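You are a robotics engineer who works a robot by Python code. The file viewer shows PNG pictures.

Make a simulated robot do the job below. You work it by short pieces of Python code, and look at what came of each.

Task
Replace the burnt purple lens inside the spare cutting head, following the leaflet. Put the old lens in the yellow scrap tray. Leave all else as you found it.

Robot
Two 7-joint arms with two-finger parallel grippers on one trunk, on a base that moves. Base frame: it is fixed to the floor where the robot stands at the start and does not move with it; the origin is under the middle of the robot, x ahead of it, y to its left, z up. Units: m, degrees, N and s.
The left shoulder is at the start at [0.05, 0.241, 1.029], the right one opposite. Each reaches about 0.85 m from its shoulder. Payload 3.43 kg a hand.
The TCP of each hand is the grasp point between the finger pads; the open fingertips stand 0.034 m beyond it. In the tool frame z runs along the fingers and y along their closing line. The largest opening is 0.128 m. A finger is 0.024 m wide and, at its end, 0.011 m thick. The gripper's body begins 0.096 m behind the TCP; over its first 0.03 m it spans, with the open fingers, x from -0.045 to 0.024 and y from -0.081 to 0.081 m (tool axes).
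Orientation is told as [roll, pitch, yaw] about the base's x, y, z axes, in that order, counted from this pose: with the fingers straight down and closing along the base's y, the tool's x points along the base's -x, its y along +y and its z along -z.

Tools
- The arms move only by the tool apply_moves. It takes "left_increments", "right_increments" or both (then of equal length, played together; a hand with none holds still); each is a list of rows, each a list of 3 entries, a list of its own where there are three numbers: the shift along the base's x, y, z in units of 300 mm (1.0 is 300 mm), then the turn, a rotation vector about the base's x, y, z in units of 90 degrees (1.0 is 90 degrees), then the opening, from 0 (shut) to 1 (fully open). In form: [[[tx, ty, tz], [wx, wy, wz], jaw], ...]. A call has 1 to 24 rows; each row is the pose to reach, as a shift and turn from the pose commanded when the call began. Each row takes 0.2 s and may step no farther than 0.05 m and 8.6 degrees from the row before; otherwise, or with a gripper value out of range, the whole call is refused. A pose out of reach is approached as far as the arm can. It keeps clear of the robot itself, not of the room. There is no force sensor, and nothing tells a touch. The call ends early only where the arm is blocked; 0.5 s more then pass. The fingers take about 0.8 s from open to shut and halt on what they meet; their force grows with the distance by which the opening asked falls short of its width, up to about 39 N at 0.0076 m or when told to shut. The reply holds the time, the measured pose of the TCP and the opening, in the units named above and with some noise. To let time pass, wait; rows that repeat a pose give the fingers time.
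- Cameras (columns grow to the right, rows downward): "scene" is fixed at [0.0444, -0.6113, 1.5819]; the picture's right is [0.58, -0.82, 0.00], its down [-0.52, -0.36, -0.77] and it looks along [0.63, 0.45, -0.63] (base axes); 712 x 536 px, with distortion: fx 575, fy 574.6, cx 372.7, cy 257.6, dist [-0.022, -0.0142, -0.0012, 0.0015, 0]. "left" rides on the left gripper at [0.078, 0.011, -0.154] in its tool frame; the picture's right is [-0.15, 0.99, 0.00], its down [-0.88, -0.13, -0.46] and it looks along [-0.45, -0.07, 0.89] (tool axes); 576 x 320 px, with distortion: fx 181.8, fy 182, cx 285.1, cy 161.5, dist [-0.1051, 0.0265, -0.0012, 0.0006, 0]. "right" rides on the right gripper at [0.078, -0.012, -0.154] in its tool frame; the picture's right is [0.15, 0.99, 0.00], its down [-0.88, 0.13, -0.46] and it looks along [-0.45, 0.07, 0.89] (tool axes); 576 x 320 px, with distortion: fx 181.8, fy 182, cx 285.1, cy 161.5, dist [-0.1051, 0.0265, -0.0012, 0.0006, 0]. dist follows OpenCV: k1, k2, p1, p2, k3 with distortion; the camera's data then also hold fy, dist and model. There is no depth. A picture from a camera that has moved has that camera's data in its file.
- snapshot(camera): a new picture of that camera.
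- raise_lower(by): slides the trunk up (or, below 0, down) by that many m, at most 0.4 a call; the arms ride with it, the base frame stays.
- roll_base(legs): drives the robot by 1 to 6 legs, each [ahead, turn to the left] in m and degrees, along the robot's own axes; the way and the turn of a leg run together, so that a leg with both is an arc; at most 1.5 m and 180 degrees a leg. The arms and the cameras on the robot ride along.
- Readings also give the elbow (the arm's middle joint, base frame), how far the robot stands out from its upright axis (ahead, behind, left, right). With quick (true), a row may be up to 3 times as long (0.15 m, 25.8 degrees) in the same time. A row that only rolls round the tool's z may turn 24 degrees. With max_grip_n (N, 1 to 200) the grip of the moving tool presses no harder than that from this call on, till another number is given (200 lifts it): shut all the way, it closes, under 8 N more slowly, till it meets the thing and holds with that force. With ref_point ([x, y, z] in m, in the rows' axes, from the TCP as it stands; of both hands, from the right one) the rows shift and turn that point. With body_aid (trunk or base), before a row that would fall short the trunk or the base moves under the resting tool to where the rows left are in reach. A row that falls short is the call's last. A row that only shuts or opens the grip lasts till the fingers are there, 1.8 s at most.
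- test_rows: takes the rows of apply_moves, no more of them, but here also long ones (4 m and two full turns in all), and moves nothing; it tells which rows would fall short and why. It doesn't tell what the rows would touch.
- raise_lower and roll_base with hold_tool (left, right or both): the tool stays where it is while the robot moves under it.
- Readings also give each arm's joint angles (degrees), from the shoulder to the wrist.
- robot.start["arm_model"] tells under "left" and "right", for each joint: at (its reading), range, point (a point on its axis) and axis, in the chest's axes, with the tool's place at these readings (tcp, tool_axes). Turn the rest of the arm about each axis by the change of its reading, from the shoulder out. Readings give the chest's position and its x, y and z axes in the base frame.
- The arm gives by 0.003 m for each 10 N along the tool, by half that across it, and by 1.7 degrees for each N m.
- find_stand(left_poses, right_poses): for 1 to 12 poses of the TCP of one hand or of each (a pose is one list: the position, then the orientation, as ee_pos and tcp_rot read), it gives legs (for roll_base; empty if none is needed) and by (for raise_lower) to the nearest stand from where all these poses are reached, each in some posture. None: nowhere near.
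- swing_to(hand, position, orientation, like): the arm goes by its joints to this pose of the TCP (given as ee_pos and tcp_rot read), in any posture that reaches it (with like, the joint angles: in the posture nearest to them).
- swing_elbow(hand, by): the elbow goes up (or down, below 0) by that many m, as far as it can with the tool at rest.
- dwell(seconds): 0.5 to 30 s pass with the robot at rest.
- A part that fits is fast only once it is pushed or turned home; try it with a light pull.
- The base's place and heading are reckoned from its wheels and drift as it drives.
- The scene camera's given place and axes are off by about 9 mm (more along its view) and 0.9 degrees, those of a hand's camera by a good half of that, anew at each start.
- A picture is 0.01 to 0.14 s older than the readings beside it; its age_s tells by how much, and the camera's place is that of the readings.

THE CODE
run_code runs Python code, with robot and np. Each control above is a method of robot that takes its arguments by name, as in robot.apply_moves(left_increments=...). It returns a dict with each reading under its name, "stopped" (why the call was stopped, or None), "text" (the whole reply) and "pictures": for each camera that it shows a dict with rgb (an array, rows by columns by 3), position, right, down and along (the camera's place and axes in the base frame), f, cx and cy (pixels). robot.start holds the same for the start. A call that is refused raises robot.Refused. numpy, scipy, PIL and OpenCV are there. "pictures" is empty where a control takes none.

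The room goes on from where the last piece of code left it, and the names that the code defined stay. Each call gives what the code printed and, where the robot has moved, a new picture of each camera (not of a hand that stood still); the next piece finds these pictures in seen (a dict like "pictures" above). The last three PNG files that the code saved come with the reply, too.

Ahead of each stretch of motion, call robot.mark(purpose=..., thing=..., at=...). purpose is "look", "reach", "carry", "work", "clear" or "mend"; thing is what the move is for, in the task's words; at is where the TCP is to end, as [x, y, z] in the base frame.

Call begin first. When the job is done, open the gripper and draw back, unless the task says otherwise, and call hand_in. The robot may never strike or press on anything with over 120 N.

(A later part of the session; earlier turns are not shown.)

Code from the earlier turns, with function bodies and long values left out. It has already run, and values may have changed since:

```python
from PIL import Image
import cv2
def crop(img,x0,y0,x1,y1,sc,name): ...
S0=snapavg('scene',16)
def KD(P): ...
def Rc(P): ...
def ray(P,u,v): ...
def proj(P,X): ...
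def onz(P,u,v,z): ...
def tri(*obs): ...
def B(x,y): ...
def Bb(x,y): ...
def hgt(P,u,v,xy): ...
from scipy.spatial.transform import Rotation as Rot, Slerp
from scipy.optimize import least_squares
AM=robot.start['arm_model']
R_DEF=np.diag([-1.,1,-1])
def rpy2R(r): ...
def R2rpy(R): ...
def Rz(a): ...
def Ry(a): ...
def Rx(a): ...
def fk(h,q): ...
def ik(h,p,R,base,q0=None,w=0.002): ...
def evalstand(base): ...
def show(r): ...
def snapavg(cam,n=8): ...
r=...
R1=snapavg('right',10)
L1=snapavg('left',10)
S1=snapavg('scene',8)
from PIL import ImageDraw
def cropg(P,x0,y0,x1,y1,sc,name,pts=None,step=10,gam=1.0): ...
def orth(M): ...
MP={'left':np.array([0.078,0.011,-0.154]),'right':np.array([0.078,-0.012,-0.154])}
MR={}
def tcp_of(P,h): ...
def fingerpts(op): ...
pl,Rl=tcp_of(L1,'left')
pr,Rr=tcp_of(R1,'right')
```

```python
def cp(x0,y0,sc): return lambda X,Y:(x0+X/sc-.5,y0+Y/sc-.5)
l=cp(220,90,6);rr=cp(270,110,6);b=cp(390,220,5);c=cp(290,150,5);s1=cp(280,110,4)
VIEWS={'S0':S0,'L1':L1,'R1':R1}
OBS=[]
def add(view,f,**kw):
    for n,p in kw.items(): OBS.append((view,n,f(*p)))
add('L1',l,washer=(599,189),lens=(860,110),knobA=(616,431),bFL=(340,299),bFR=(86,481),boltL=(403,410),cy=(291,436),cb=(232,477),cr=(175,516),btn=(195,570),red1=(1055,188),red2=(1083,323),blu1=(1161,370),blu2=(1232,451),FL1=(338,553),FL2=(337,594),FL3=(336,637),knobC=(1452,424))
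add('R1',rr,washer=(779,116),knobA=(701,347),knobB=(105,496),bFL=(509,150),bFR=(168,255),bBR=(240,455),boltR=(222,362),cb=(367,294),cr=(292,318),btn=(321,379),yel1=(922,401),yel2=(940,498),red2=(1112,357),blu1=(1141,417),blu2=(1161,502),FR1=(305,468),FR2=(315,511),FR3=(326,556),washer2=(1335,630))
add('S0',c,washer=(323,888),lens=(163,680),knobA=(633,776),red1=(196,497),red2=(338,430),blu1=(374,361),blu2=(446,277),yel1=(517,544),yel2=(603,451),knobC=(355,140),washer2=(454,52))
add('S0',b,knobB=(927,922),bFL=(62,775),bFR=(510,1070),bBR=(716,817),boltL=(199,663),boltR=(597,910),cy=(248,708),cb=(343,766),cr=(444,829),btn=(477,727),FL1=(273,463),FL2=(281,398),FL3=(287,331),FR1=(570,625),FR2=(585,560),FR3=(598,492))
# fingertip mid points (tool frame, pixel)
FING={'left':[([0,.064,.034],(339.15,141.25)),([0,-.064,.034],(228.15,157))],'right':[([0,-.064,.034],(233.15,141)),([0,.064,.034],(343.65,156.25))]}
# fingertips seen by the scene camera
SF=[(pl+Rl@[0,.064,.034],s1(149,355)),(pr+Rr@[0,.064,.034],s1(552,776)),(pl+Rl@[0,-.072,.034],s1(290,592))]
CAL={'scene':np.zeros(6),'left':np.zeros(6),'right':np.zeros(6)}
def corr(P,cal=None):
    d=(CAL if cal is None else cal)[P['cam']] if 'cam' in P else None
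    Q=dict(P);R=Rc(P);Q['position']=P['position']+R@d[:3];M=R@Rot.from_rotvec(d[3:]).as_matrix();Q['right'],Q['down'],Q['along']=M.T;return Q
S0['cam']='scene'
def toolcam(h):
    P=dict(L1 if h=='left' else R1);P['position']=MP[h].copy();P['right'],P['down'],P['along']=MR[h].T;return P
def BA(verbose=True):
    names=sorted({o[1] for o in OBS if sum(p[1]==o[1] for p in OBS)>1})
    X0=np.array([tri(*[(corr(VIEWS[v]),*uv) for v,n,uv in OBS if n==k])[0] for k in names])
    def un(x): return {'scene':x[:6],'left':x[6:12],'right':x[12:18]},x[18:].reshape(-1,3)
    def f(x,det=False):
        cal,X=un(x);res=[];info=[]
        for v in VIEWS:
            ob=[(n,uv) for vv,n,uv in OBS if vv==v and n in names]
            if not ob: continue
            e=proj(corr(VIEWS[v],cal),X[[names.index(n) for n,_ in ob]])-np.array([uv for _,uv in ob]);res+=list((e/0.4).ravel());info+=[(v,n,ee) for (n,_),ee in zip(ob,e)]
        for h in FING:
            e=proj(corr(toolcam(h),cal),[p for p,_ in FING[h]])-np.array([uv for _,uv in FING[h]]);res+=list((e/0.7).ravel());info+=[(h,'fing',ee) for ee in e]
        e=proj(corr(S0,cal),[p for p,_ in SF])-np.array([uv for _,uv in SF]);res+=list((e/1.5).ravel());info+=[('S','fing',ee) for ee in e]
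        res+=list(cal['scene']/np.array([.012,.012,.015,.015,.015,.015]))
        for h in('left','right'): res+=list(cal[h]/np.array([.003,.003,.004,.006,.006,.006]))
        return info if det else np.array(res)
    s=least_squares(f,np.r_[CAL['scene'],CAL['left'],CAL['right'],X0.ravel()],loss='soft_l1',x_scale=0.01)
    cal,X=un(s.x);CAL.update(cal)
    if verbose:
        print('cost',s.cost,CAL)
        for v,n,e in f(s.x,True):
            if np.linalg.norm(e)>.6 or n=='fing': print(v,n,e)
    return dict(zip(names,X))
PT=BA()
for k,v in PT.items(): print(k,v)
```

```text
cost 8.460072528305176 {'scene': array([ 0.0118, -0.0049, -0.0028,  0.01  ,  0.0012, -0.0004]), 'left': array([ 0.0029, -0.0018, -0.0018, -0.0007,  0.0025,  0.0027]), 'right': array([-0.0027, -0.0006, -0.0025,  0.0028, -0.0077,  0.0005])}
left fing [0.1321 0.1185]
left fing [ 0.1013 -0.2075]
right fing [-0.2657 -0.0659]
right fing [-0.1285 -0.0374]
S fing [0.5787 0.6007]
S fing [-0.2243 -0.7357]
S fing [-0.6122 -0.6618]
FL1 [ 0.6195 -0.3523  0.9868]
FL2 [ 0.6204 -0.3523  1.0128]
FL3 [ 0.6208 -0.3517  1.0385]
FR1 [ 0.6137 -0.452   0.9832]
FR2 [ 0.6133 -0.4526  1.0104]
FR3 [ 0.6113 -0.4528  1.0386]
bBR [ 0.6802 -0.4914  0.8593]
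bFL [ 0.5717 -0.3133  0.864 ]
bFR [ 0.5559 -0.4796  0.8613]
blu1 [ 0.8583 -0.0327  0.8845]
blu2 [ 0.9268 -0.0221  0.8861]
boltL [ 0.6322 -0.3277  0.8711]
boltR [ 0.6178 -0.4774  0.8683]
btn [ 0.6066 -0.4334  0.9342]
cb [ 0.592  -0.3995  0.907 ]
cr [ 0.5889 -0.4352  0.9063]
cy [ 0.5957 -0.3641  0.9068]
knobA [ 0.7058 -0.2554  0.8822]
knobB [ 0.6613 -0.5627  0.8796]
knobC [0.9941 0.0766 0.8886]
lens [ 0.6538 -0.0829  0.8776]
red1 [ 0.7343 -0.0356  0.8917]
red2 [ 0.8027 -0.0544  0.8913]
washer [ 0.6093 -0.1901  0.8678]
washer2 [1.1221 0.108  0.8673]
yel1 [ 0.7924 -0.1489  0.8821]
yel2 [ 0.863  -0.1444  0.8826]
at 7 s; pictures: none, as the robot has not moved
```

```python
SC=corr(S0)
for n,p in dict(FL=Bb(130,540),FR=Bb(762,868),BR=Bb(958,668),wL=Bb(295,470),wR=Bb(805,728),cone=Bb(545,590)).items():
    print(n,onz(SC,*p,1.049))
print(onz(SC,*Bb(313,313),1.078),onz(SC,*Bb(836,570),1.078))
def mount(s):
    a=np.radians(8.45)*s;t=np.radians(27.15)
    right=np.array([-np.sin(a),np.cos(a),0]);rad=np.array([np.cos(a),np.sin(a),0])
    along=-rad*np.sin(t)+np.array([0,0,np.cos(t)]);return np.array([right,np.cross(along,right),along]).T
MR={'left':mount(1),'right':mount(-1)};MP={'left':np.array([.078,.0114,-.154]),'right':np.array([.078,-.0116,-.154])}
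print(MR)
def meas(h):
    return tcp_of(robot.snapshot(camera=h)['pictures'][h],h)
CMD={h:list(meas(h))+[1.0] for h in('left','right')}
for h in CMD: print(CMD[h][0],R2rpy(CMD[h][1]))
def ang(Ra,Rb): return np.degrees(np.linalg.norm(Rot.from_matrix(Rb@Ra.T).as_rotvec()))
def seg(a,b,n,ease=True):
    # a,b: (p,R,jaw)
    out=[];rv=Rot.from_matrix(b[1]@a[1].T).as_rotvec()
    for i in range(1,n+1):
        s=i/n
        if ease: s=0.5*s+0.5*(3*s*s-2*s**3)
        out.append((np.array(a[0])+(np.array(b[0])-a[0])*s,Rot.from_rotvec(rv*s).as_matrix()@a[1],a[2]+(b[2]-a[2])*i/n))
    return out
def nrows(a,b,v=0.035,w=6.5): return max(1,int(np.ceil(max(np.linalg.norm(np.array(b[0])-a[0])/v,ang(a[1],b[1])/w))))
def torows(h,poses):
    p0,R0_,_=CMD[h]
    return [[list(map(float,(np.array(p)-p0)/0.3)),list(map(float,Rot.from_matrix(R@R0_.T).as_rotvec()/(np.pi/2))),float(np.clip(j,0,1))] for p,R,j in poses]
READ=[]
def play(left=None,right=None,test=False,quiet=False,**kw):
    T={h:list(t) for h,t in(('left',left),('right',right)) if t}
    n=max(len(t) for t in T.values())
    for t in T.values(): t+= [t[-1]]*(n-len(t))
    if test:
        r=robot.test_rows(**{h+'_increments':torows(h,t[:24]) for h,t in T.items()});print(r['text']);return r
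    for i in range(0,n,24):
        r=robot.apply_moves(**{h+'_increments':torows(h,t[i:i+24]) for h,t in T.items()},**kw)
        for h,t in T.items(): CMD[h]=list(t[i:i+24][-1]);CMD[h][0]=np.array(CMD[h][0],float)
        if r['stopped']: print('STOPPED',r['stopped'],r['text']);break
    for h in T:
        p,R=meas(h);READ.append((h,p,R,r[h+'_ee_pos'],r[h+'_tcp_rot']))
        if not quiet: print(f"t={r['t']}",h,'at',p,'dev mm',np.round((p-CMD[h][0])*1000,2),'rot dev',np.round(np.degrees(Rot.from_matrix(R@CMD[h][1].T).as_rotvec()),2),'open',r[h+'_opening'],'q',r[h+'_joint angles'],'chest z',r['chest position'][2])
    return r
HY=-4.8
def RL(a=0): return Rz(HY+90+a)@R_DEF
def RB(th=40): return Rz(HY)@Rx(th)@Rz(-90)@R_DEF
J=lambda w:w/0.128
base=(0.2265,-0.131,-33.5,1.218)
for n,p,R in[('wait',[.52,-.56,1.15],RB()),('pre',[.637,-.48,1.12],RB()),('grasp',[.642,-.41,1.035],RB()),('up',[.642,-.41,1.15],RB())]:
    q,e,pts=ik('right',p,R,base);print(n,round(e,4),np.round(q),pts[3],pts[5])
tl=seg(CMD['left'],([.648,-.362,1.19],RL(),J(.046)),19);tr=seg(CMD['right'],([.52,-.56,1.15],RB(),J(.09)),19)
play(tl,tr,test=True)
```

```text
FL [ 0.6237 -0.3499  1.049 ]
FR [ 0.6135 -0.4524  1.049 ]
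BR [ 0.6663 -0.4579  1.049 ]
wL [ 0.6512 -0.3618  1.049 ]
wR [ 0.6425 -0.4456  1.049 ]
cone [ 0.6481 -0.4033  1.049 ]
[ 0.6512 -0.3614  1.078 ] [ 0.6423 -0.4453  1.078 ]
{'left': array([[-0.1469, -0.8802, -0.4514],
       [ 0.9891, -0.1308, -0.0671],
       [ 0.    , -0.4563,  0.8898]]), 'right': array([[ 0.1469, -0.8802, -0.4514],
       [ 0.9891,  0.1308,  0.0671],
       [ 0.    , -0.4563,  0.8898]])}
[ 0.5136 -0.2331  1.1942] [ -0.0494   0.0916 -33.2479]
[ 0.4206 -0.4501  1.1892] [  0.2009   0.0562 -33.4964]
wait 0.0 [104.  44. -92.  69. -43. 100. -85.] [ 0.2176 -0.654   1.2734] [ 0.5072 -0.7111  1.3308]
pre 0.0 [ 96.  21. -85.  52. -49.  95. -82.] [ 0.329  -0.5999  1.2527] [ 0.6242 -0.6311  1.3008]
grasp 0.0 [ 84.  21. -80.  66. -60.  84. -75.] [ 0.3319 -0.5987  1.1916] [ 0.6292 -0.5612  1.2158]
up 0.0 [ 98.  19. -82.  61. -50.  91. -71.] [ 0.3379 -0.5908  1.2624] [ 0.6292 -0.5612  1.3308]
every row is in reach
at 7 s; pictures: scene
```

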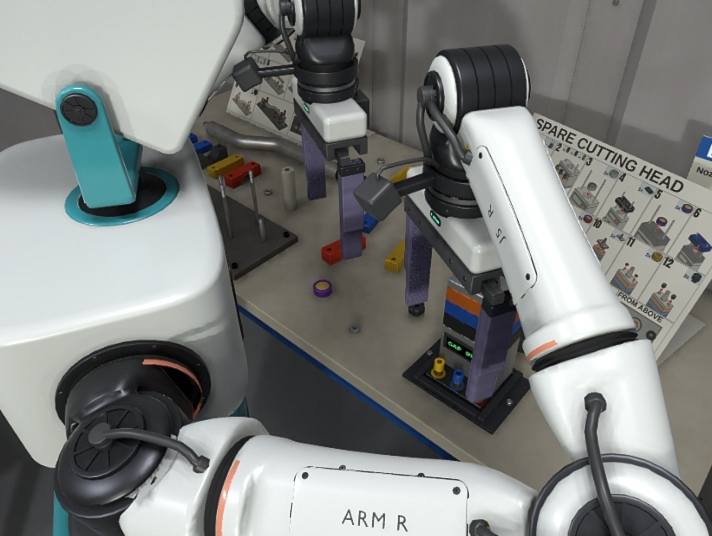

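```python
HY=-5.7
tl=seg(CMD['left'],([.650,-.362,1.185],RL(),J(.046)),19);tr=seg(CMD['right'],([.52,-.56,1.15],RB(),J(.09)),19)
robot.mark(purpose="reach",thing="left knob of the cutting head",at=[.650,-.362,1.185])
r=play(tl,tr)
L2=snapavg('left',8);R2=snapavg('right',8);S2=snapavg('scene',8)
cropg(L2,190,80,380,220,7,'a.png',gam=.8);cropg(R2,120,0,400,180,5,'b.png',gam=.8)
```

```text
t=11.0 left at [ 0.6498 -0.361   1.1861] dev mm [-0.22  0.95  1.12] rot dev [ 0.16  0.27 -0.16] open 0.0458 q [122.1, 12.0, -100.6, 71.5, -59.0, 97.1, -3.9] chest z 1.2165
t=11.0 right at [ 0.5192 -0.5617  1.15  ] dev mm [-0.77 -1.69  0.  ] rot dev [-0.09  0.11 -0.01] open 0.0953 q [100.2, 44.0, -85.5, 70.2, -46.3, 100.9, -81.9] chest z 1.2165
at 11 s; pictures: scene, right, left, a.png, b.png
```

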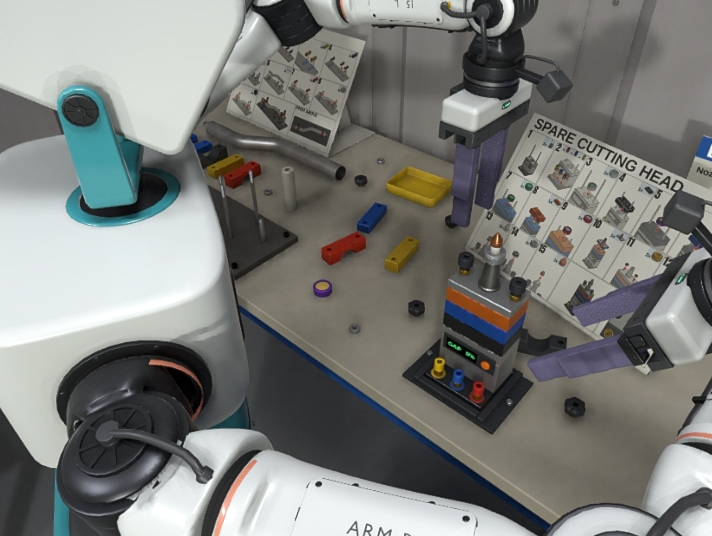

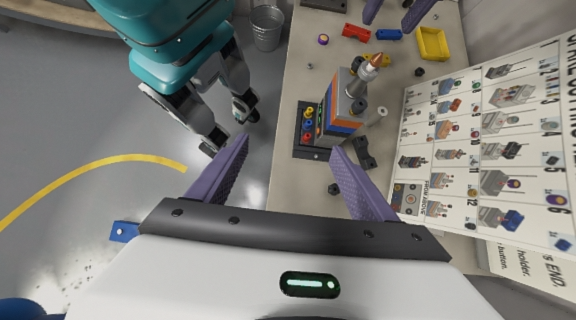

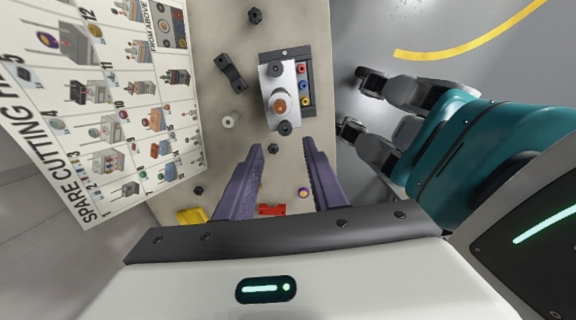

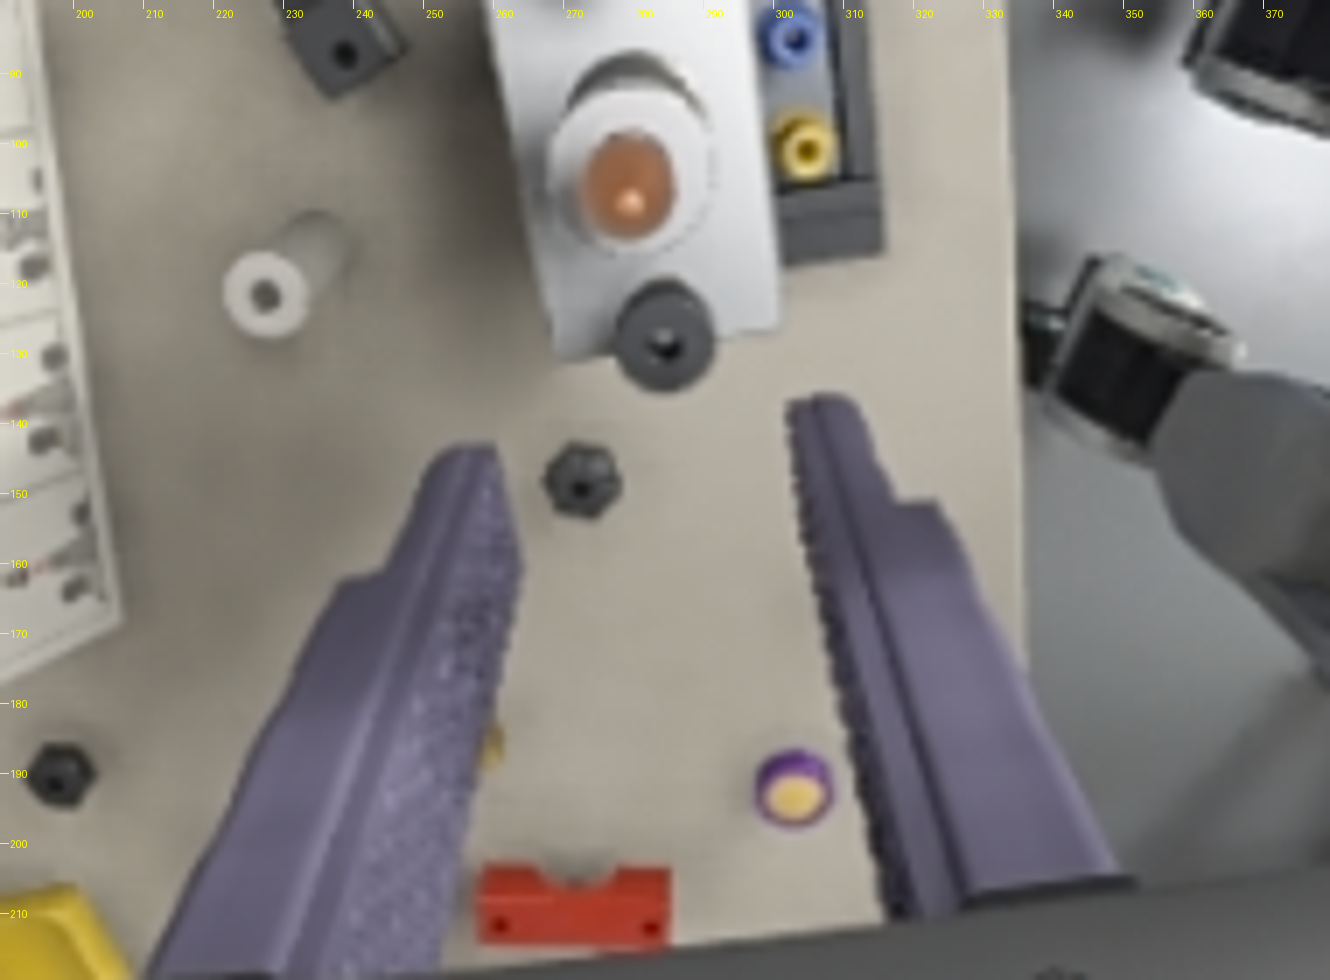

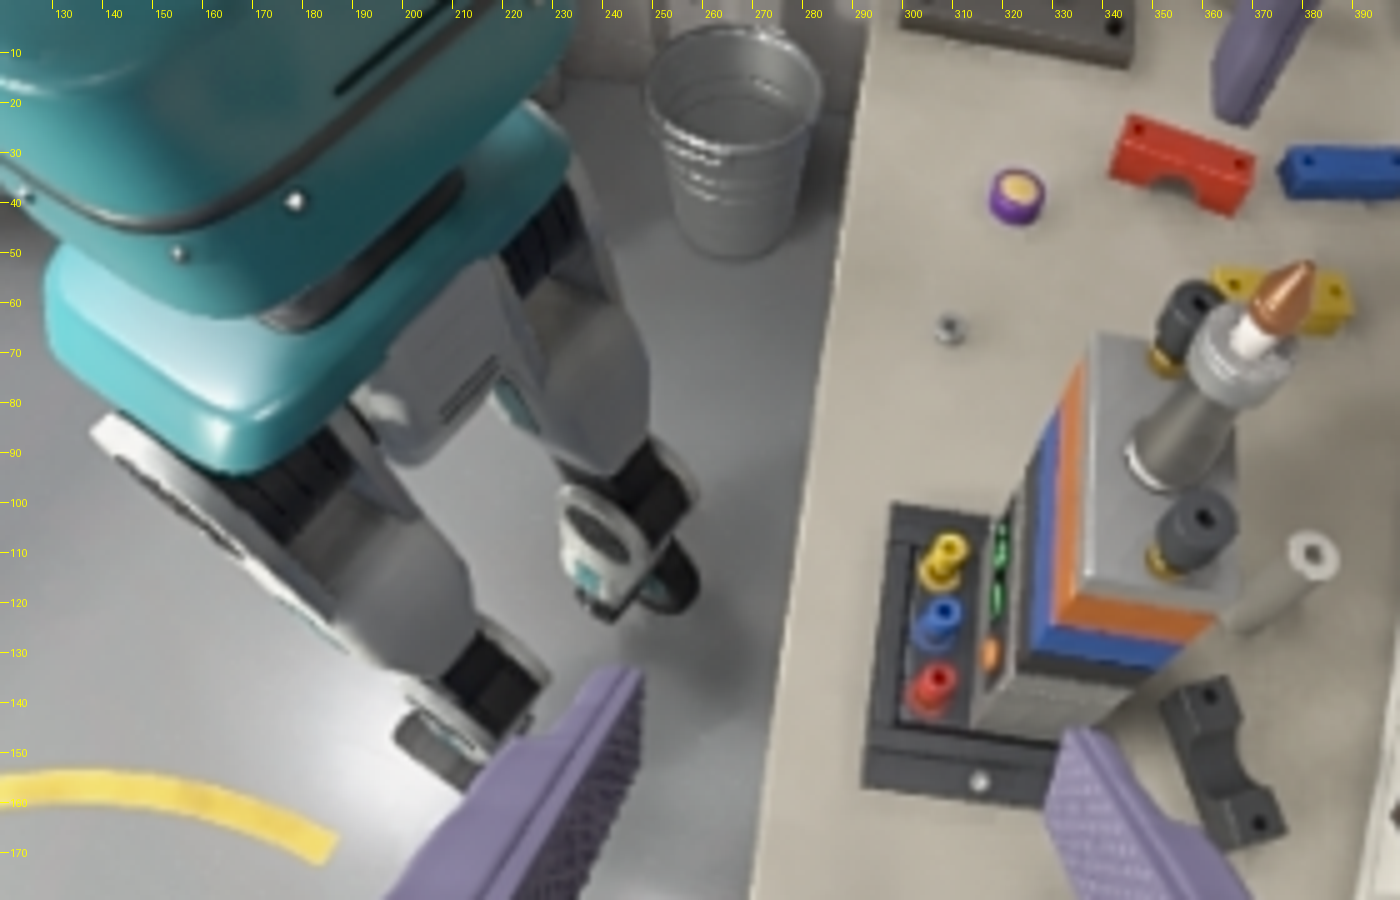

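```python
cropg(L2,235,0,335,145,9,'a.png',gam=.9);cropg(R2,285,40,400,170,9,'b.png',gam=.8);cropg(S2,430,120,545,330,6,'c.png',gam=.8)
```

```text
at 11 s; pictures: a.png, b.png, c.png
```

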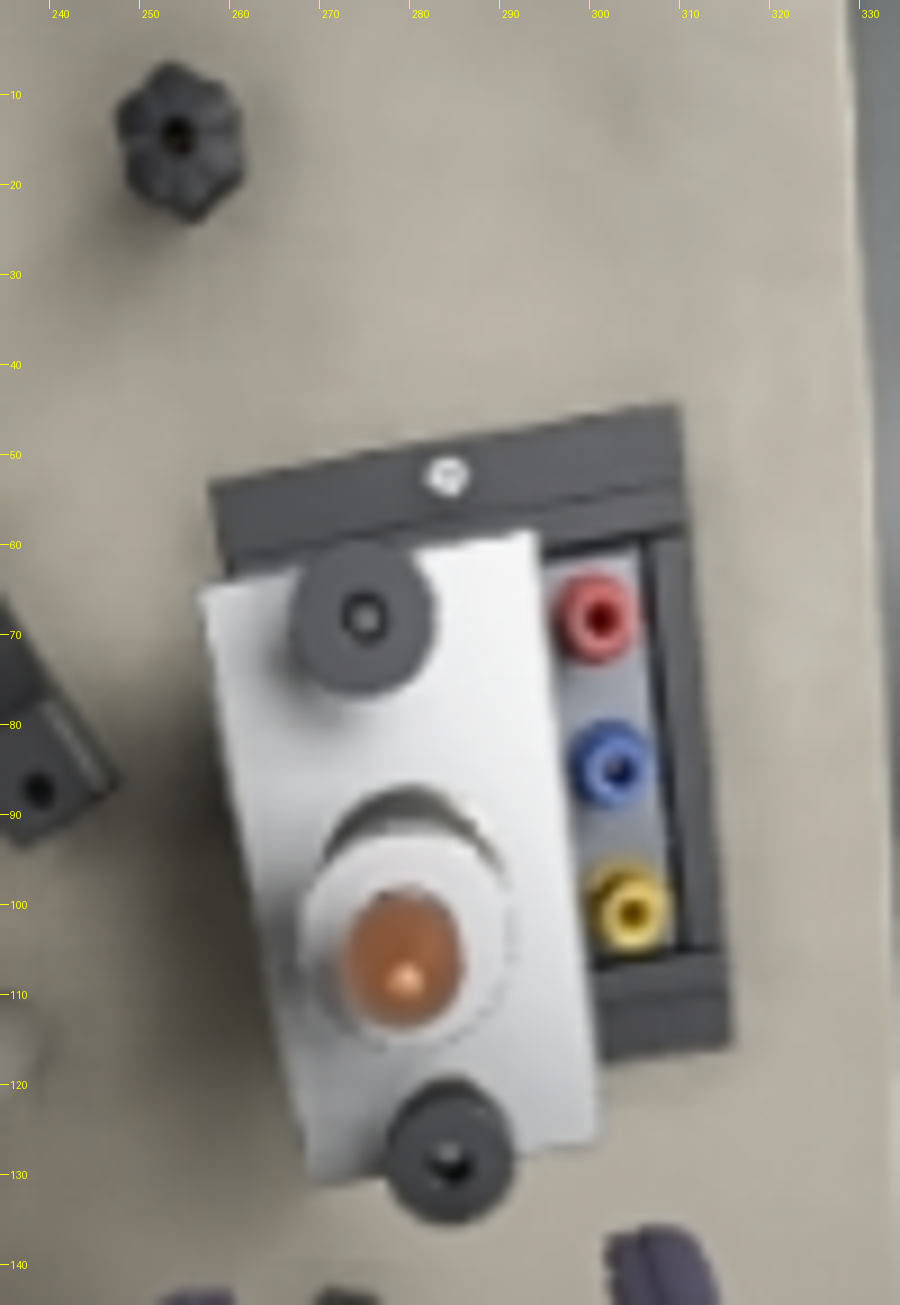

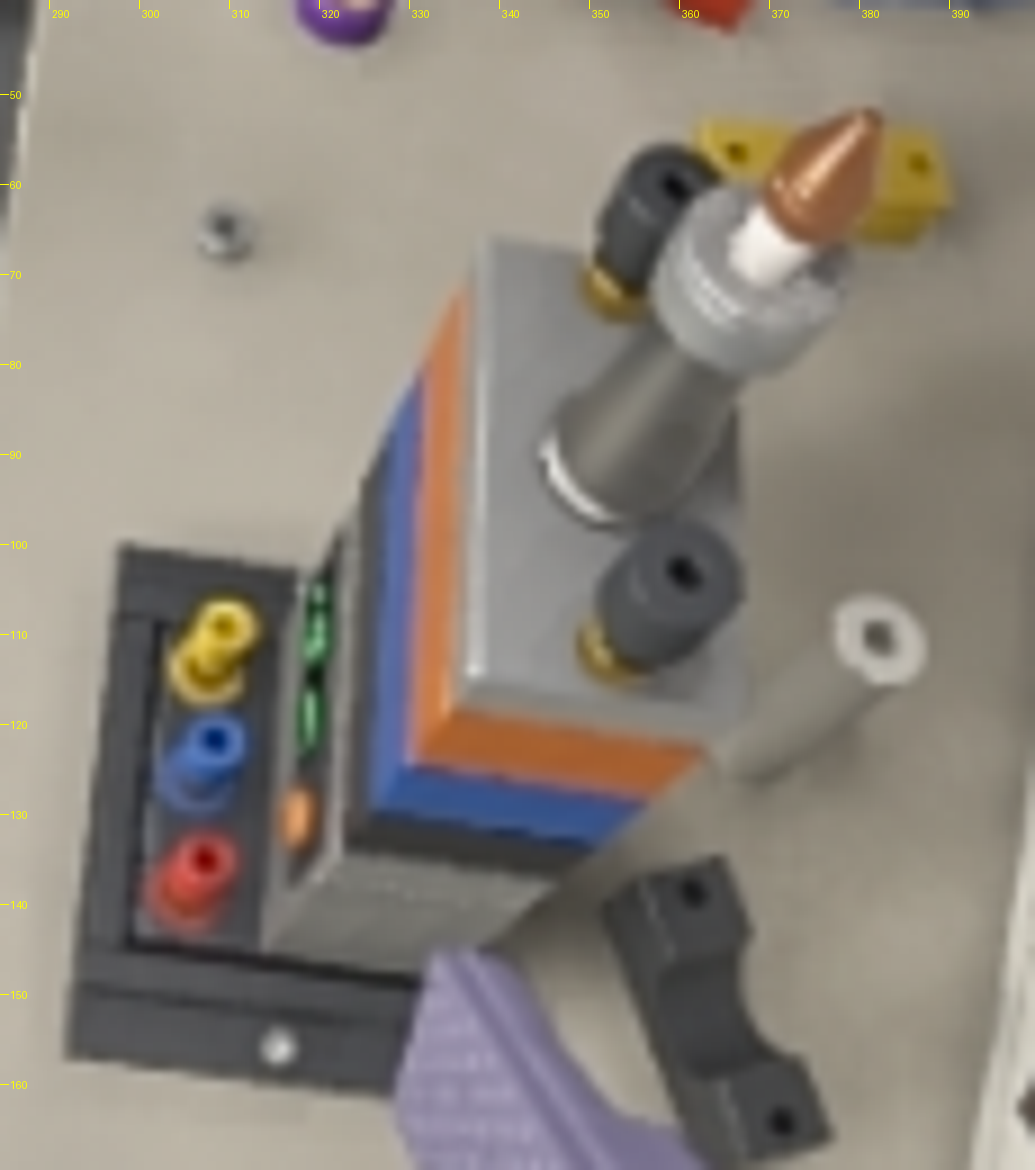

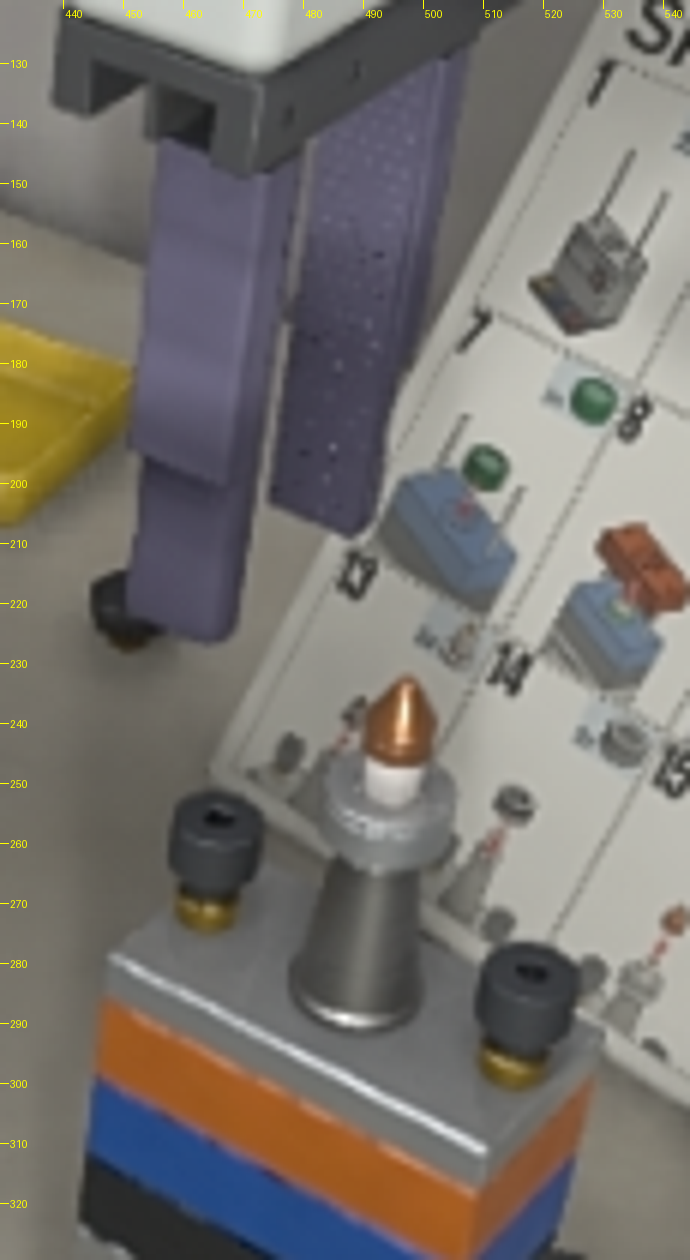

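```python
VIEWS.update(L2=L2,R2=R2)
a=cp(235,0,9);add('L2',a,knobB=(178,134),bBR=(208,483),bFR=(678,403),bFL=(733,1047),boltR=(447,476),cr=(600,618),cb=(618,769),cy=(633,912),KR=(365,619),KL=(451,1161),tBR=(200,591),tFR=(535,531),tFL=(600,1141),tBL=(309,1187),sad1=(38,790))
a=cp(190,80,7);add('L2',a,knobA=(581,488),lens=(794,796),red1=(652,927),red2=(500,924),tube=(265,295))
a=cp(285,40,9);add('R2',a,washer=(226,226),yel1=(737,152),yel2=(918,163),KL=(675,186),KR=(683,572),tip=(868,112),bFL=(119,543),bFR=(66,1056),boltR=(279,1047),cy=(224,626),cb=(215,740),cr=(205,860),btn=(297,818),FR1=(372,808),FR2=(411,762),FR3=(456,708),tube=(878,638),sad1=(693,892),sad2=(782,1122),tFL=(479,236),tFR=(472,678))
a=cp(120,0,5);add('R2',a,lens=(1019,187),red1=(1138,129),red2=(1241,162),blu1=(1308,160))
a=cp(430,120,6);add('S0',a,KL=(218,817),KR=(532,972),tip=(407,679),tFL=(108,957),tFR=(487,1150),tBR=(604,1036))
add('S0',b,sad2=(854,611));add('L1',l,tube=(537,712),tFL=(334,655));add('R1',rr,tFR=(331,577))
p2,R2_=tcp_of(L2,'left');SF.append((p2+R2_@[0,-.023,.034] if (R2_@[0,-1,0])[0]>0 else p2+R2_@[0,.023,.034],a(311,520)))
FING['left'].append(([0,-.0229,.034],(262.1,152)))
PT=BA()
for k in ['KL','KR','tip','tFL','tFR','tBR','tBL','FR1','FR2','FR3','FL1','FL2','FL3','lens','washer','knobA','bFL','bFR','bBR','tube']:
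    if k in PT: print(k,PT[k])
```

```text
cost 25.037755392960996 {'scene': array([ 0.01  , -0.0041, -0.0045,  0.0099,  0.0023, -0.0016]), 'left': array([ 0.0022, -0.0024, -0.004 , -0.0003,  0.0041,  0.0006]), 'right': array([-0.0026, -0.0013, -0.0034,  0.0035, -0.0092,  0.0014])}
R2 tFL [0.6755 0.0553]
left fing [-0.52    0.9259]
left fing [0.5416 0.2663]
left fing [0.7509 0.4935]
right fing [-0.2625  1.0044]
right fing [-0.5149  0.6465]
S fing [1.4187 0.0071]
S fing [ 0.5632 -1.5849]
S fing [ 0.2787 -1.4119]
S fing [-0.9121 -0.6266]
KL [ 0.6457 -0.3634  1.0816]
KR [ 0.6381 -0.4461  1.0805]
tip [ 0.6414 -0.4049  1.1424]
tFL [ 0.6202 -0.3511  1.05  ]
tFR [ 0.6098 -0.453   1.051 ]
tBR [ 0.6642 -0.4579  1.048 ]
FR1 [ 0.611  -0.4525  0.9846]
FR2 [ 0.6114 -0.4529  1.011 ]
FR3 [ 0.6117 -0.4528  1.037 ]
FL1 [ 0.6192 -0.3521  0.9858]
FL2 [ 0.6201 -0.3521  1.0118]
FL3 [ 0.6205 -0.3515  1.0376]
lens [ 0.6553 -0.0805  0.8739]
washer [ 0.6091 -0.1893  0.866 ]
knobA [ 0.7069 -0.2546  0.8796]
bFL [ 0.5716 -0.3128  0.8621]
bFR [ 0.5552 -0.4802  0.8603]
bBR [ 0.6773 -0.4921  0.8613]
tube [ 0.7797 -0.3687  0.933 ]
at 11 s; pictures: none, as the robot has not moved
```

```python
# leaflet plane from the views
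TL=tri((corr(S0),535,112.5),(corr(L2),84,231))[0];BL=tri((corr(S0),464.5,248.5),(corr(L2),206.5,168.5),(corr(R2),403.5,88))[0];BRl=tri((corr(S0),647.5,374.5),(corr(R2),388,221))[0]
print(TL,BL,BRl)
def ortho(P,O,U,V,w,h):
    g=np.stack(np.meshgrid(np.linspace(0,1,w),np.linspace(0,1,h)),-1).reshape(-1,2)
    uv=proj(P,O+g[:,:1]*U+g[:,1:]*V).reshape(h,w,2).astype(np.float32)
    return cv2.remap(P['rgb'],uv[...,0],uv[...,1],cv2.INTER_LANCZOS4)
for P,n in((L2,'a.png'),(R2,'b.png')):
    im=ortho(corr(P),TL,BRl-BL,BL-TL,1400,1000);bl=cv2.GaussianBlur(im,(0,0),5)
    Image.fromarray(cv2.addWeighted(im,1.7,bl,-0.7,0)).save(n)
cropg(S0,640,260,712,330,14,'c.png')
```

```text
[ 1.0546 -0.2866  1.1267] [ 0.9238 -0.2375  0.8618] [ 0.8293 -0.6446  0.8357]
at 11 s; pictures: a.png, b.png, c.png
```

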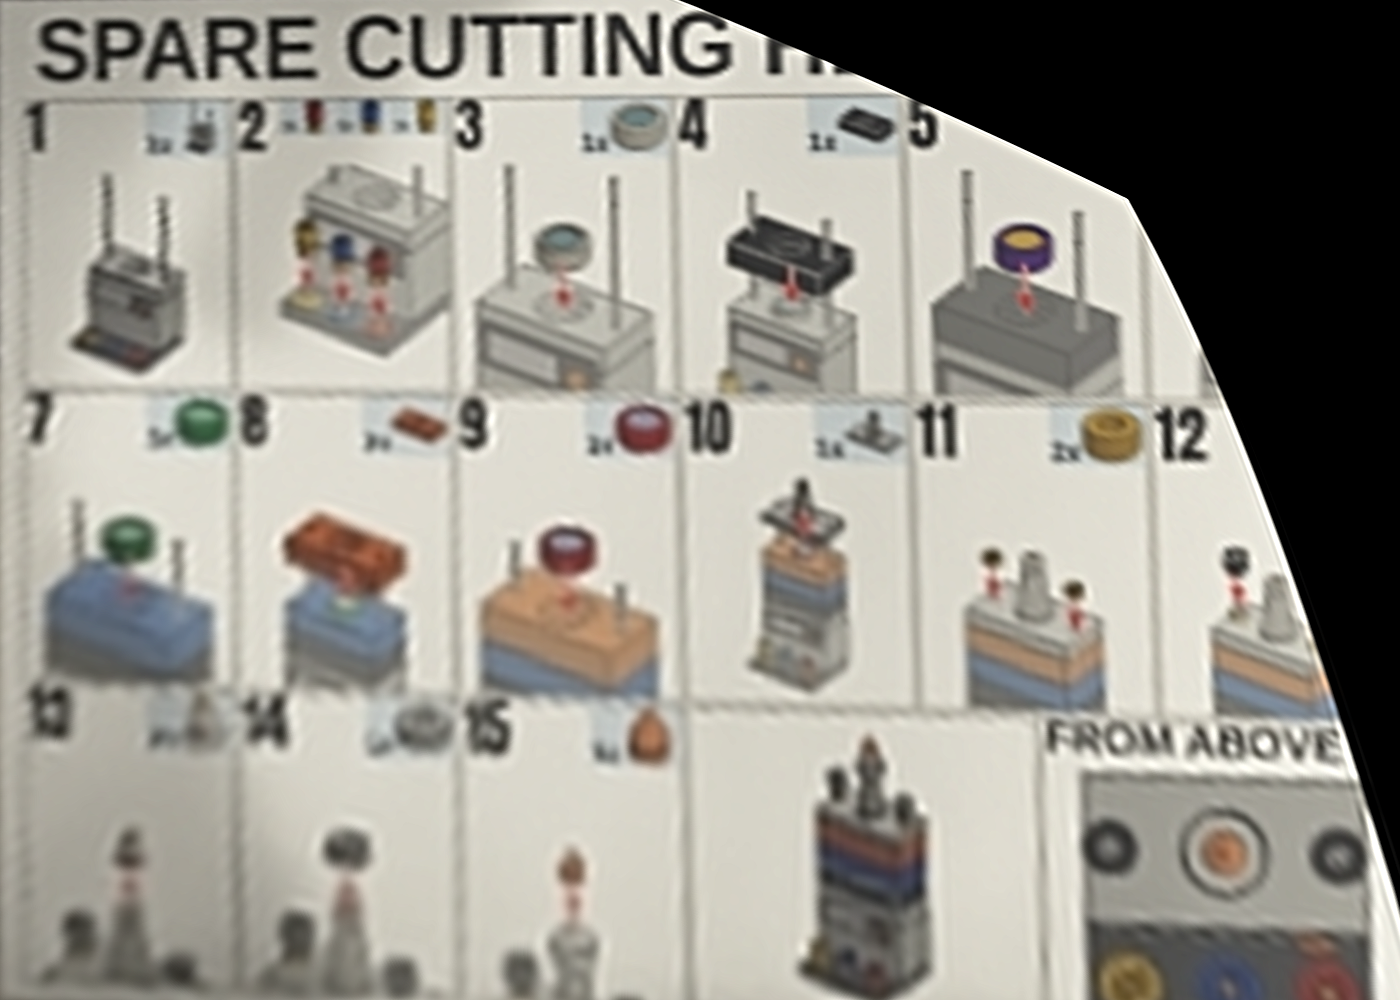

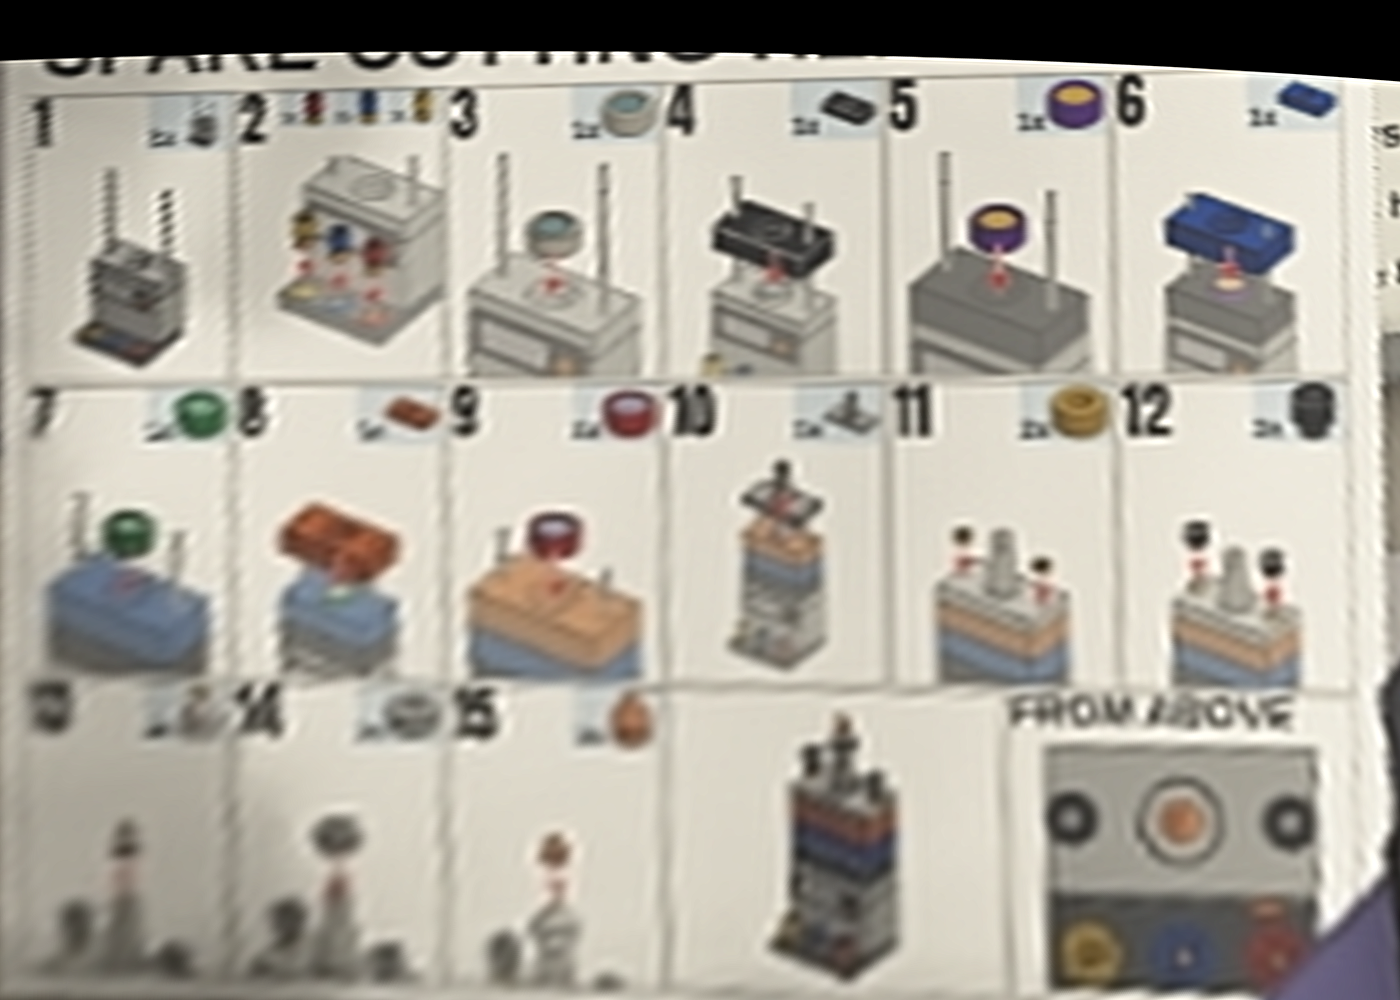

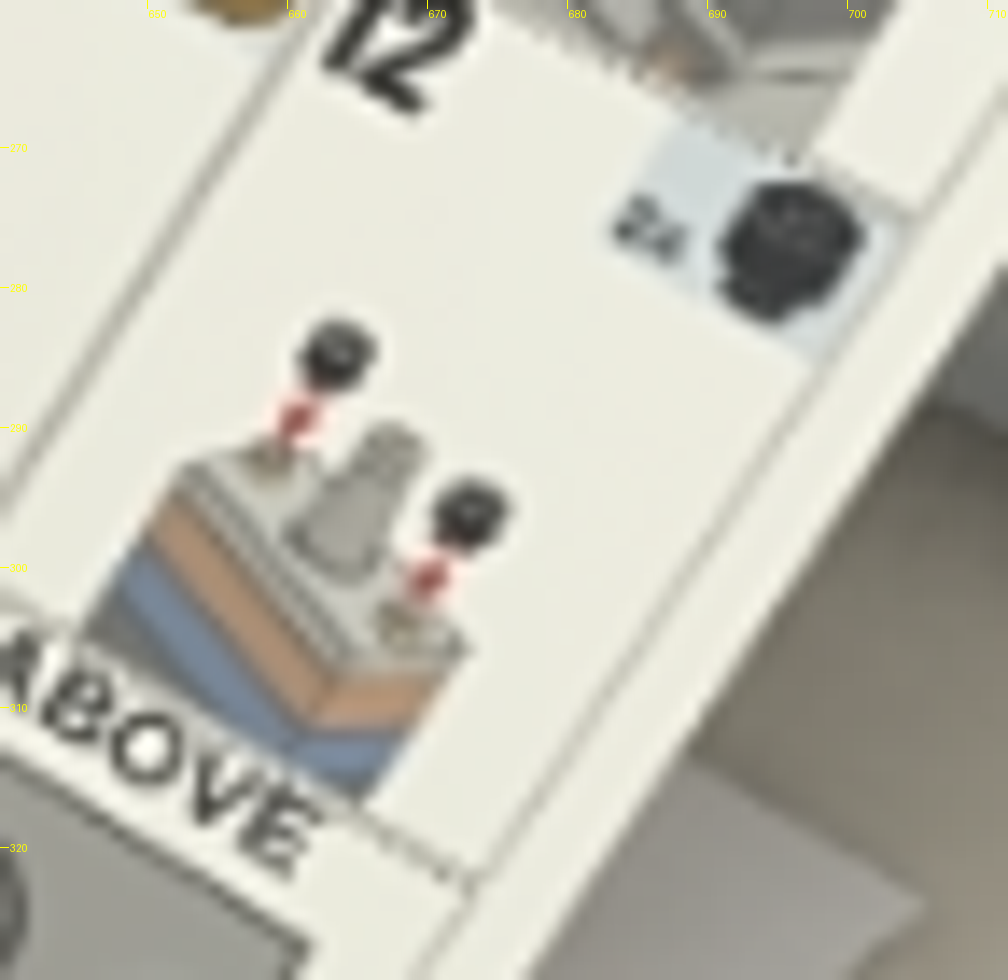

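```python
HY=-5.4
KL=PT['KL'].copy();KR=PT['KR'].copy()
g=[KL[0],KL[1],1.101]
robot.mark(purpose="reach",thing="left knob of the cutting head",at=g)
r=play(seg(CMD['left'],(g,RL(),J(.046)),4))
L3=snapavg('left',8);R3=snapavg('right',8);S3=snapavg('scene',8)
p,R=tcp_of(L3,'left')
cropg(L3,220,20,350,200,6,'a.png',np.r_[proj(corr(L3),[KL,KR,PT['tip']]),proj(corr(L3),[p+R@[0,0,p[2]-KL[2]]])],gam=.8);cropg(R3,320,20,410,130,9,'b.png',gam=.8);cropg(S3,430,190,545,330,8,'c.png',gam=.8)
```

```text
t=12.4 left at [ 0.6461 -0.3626  1.1011] dev mm [0.36 0.85 0.08] rot dev [0.25 0.17 0.02] open 0.0458 q [115.5, 14.3, -103.9, 81.2, -64.4, 87.5, 1.3] chest z 1.2165
at 12 s; pictures: scene, right, left, a.png, b.png, c.png
```

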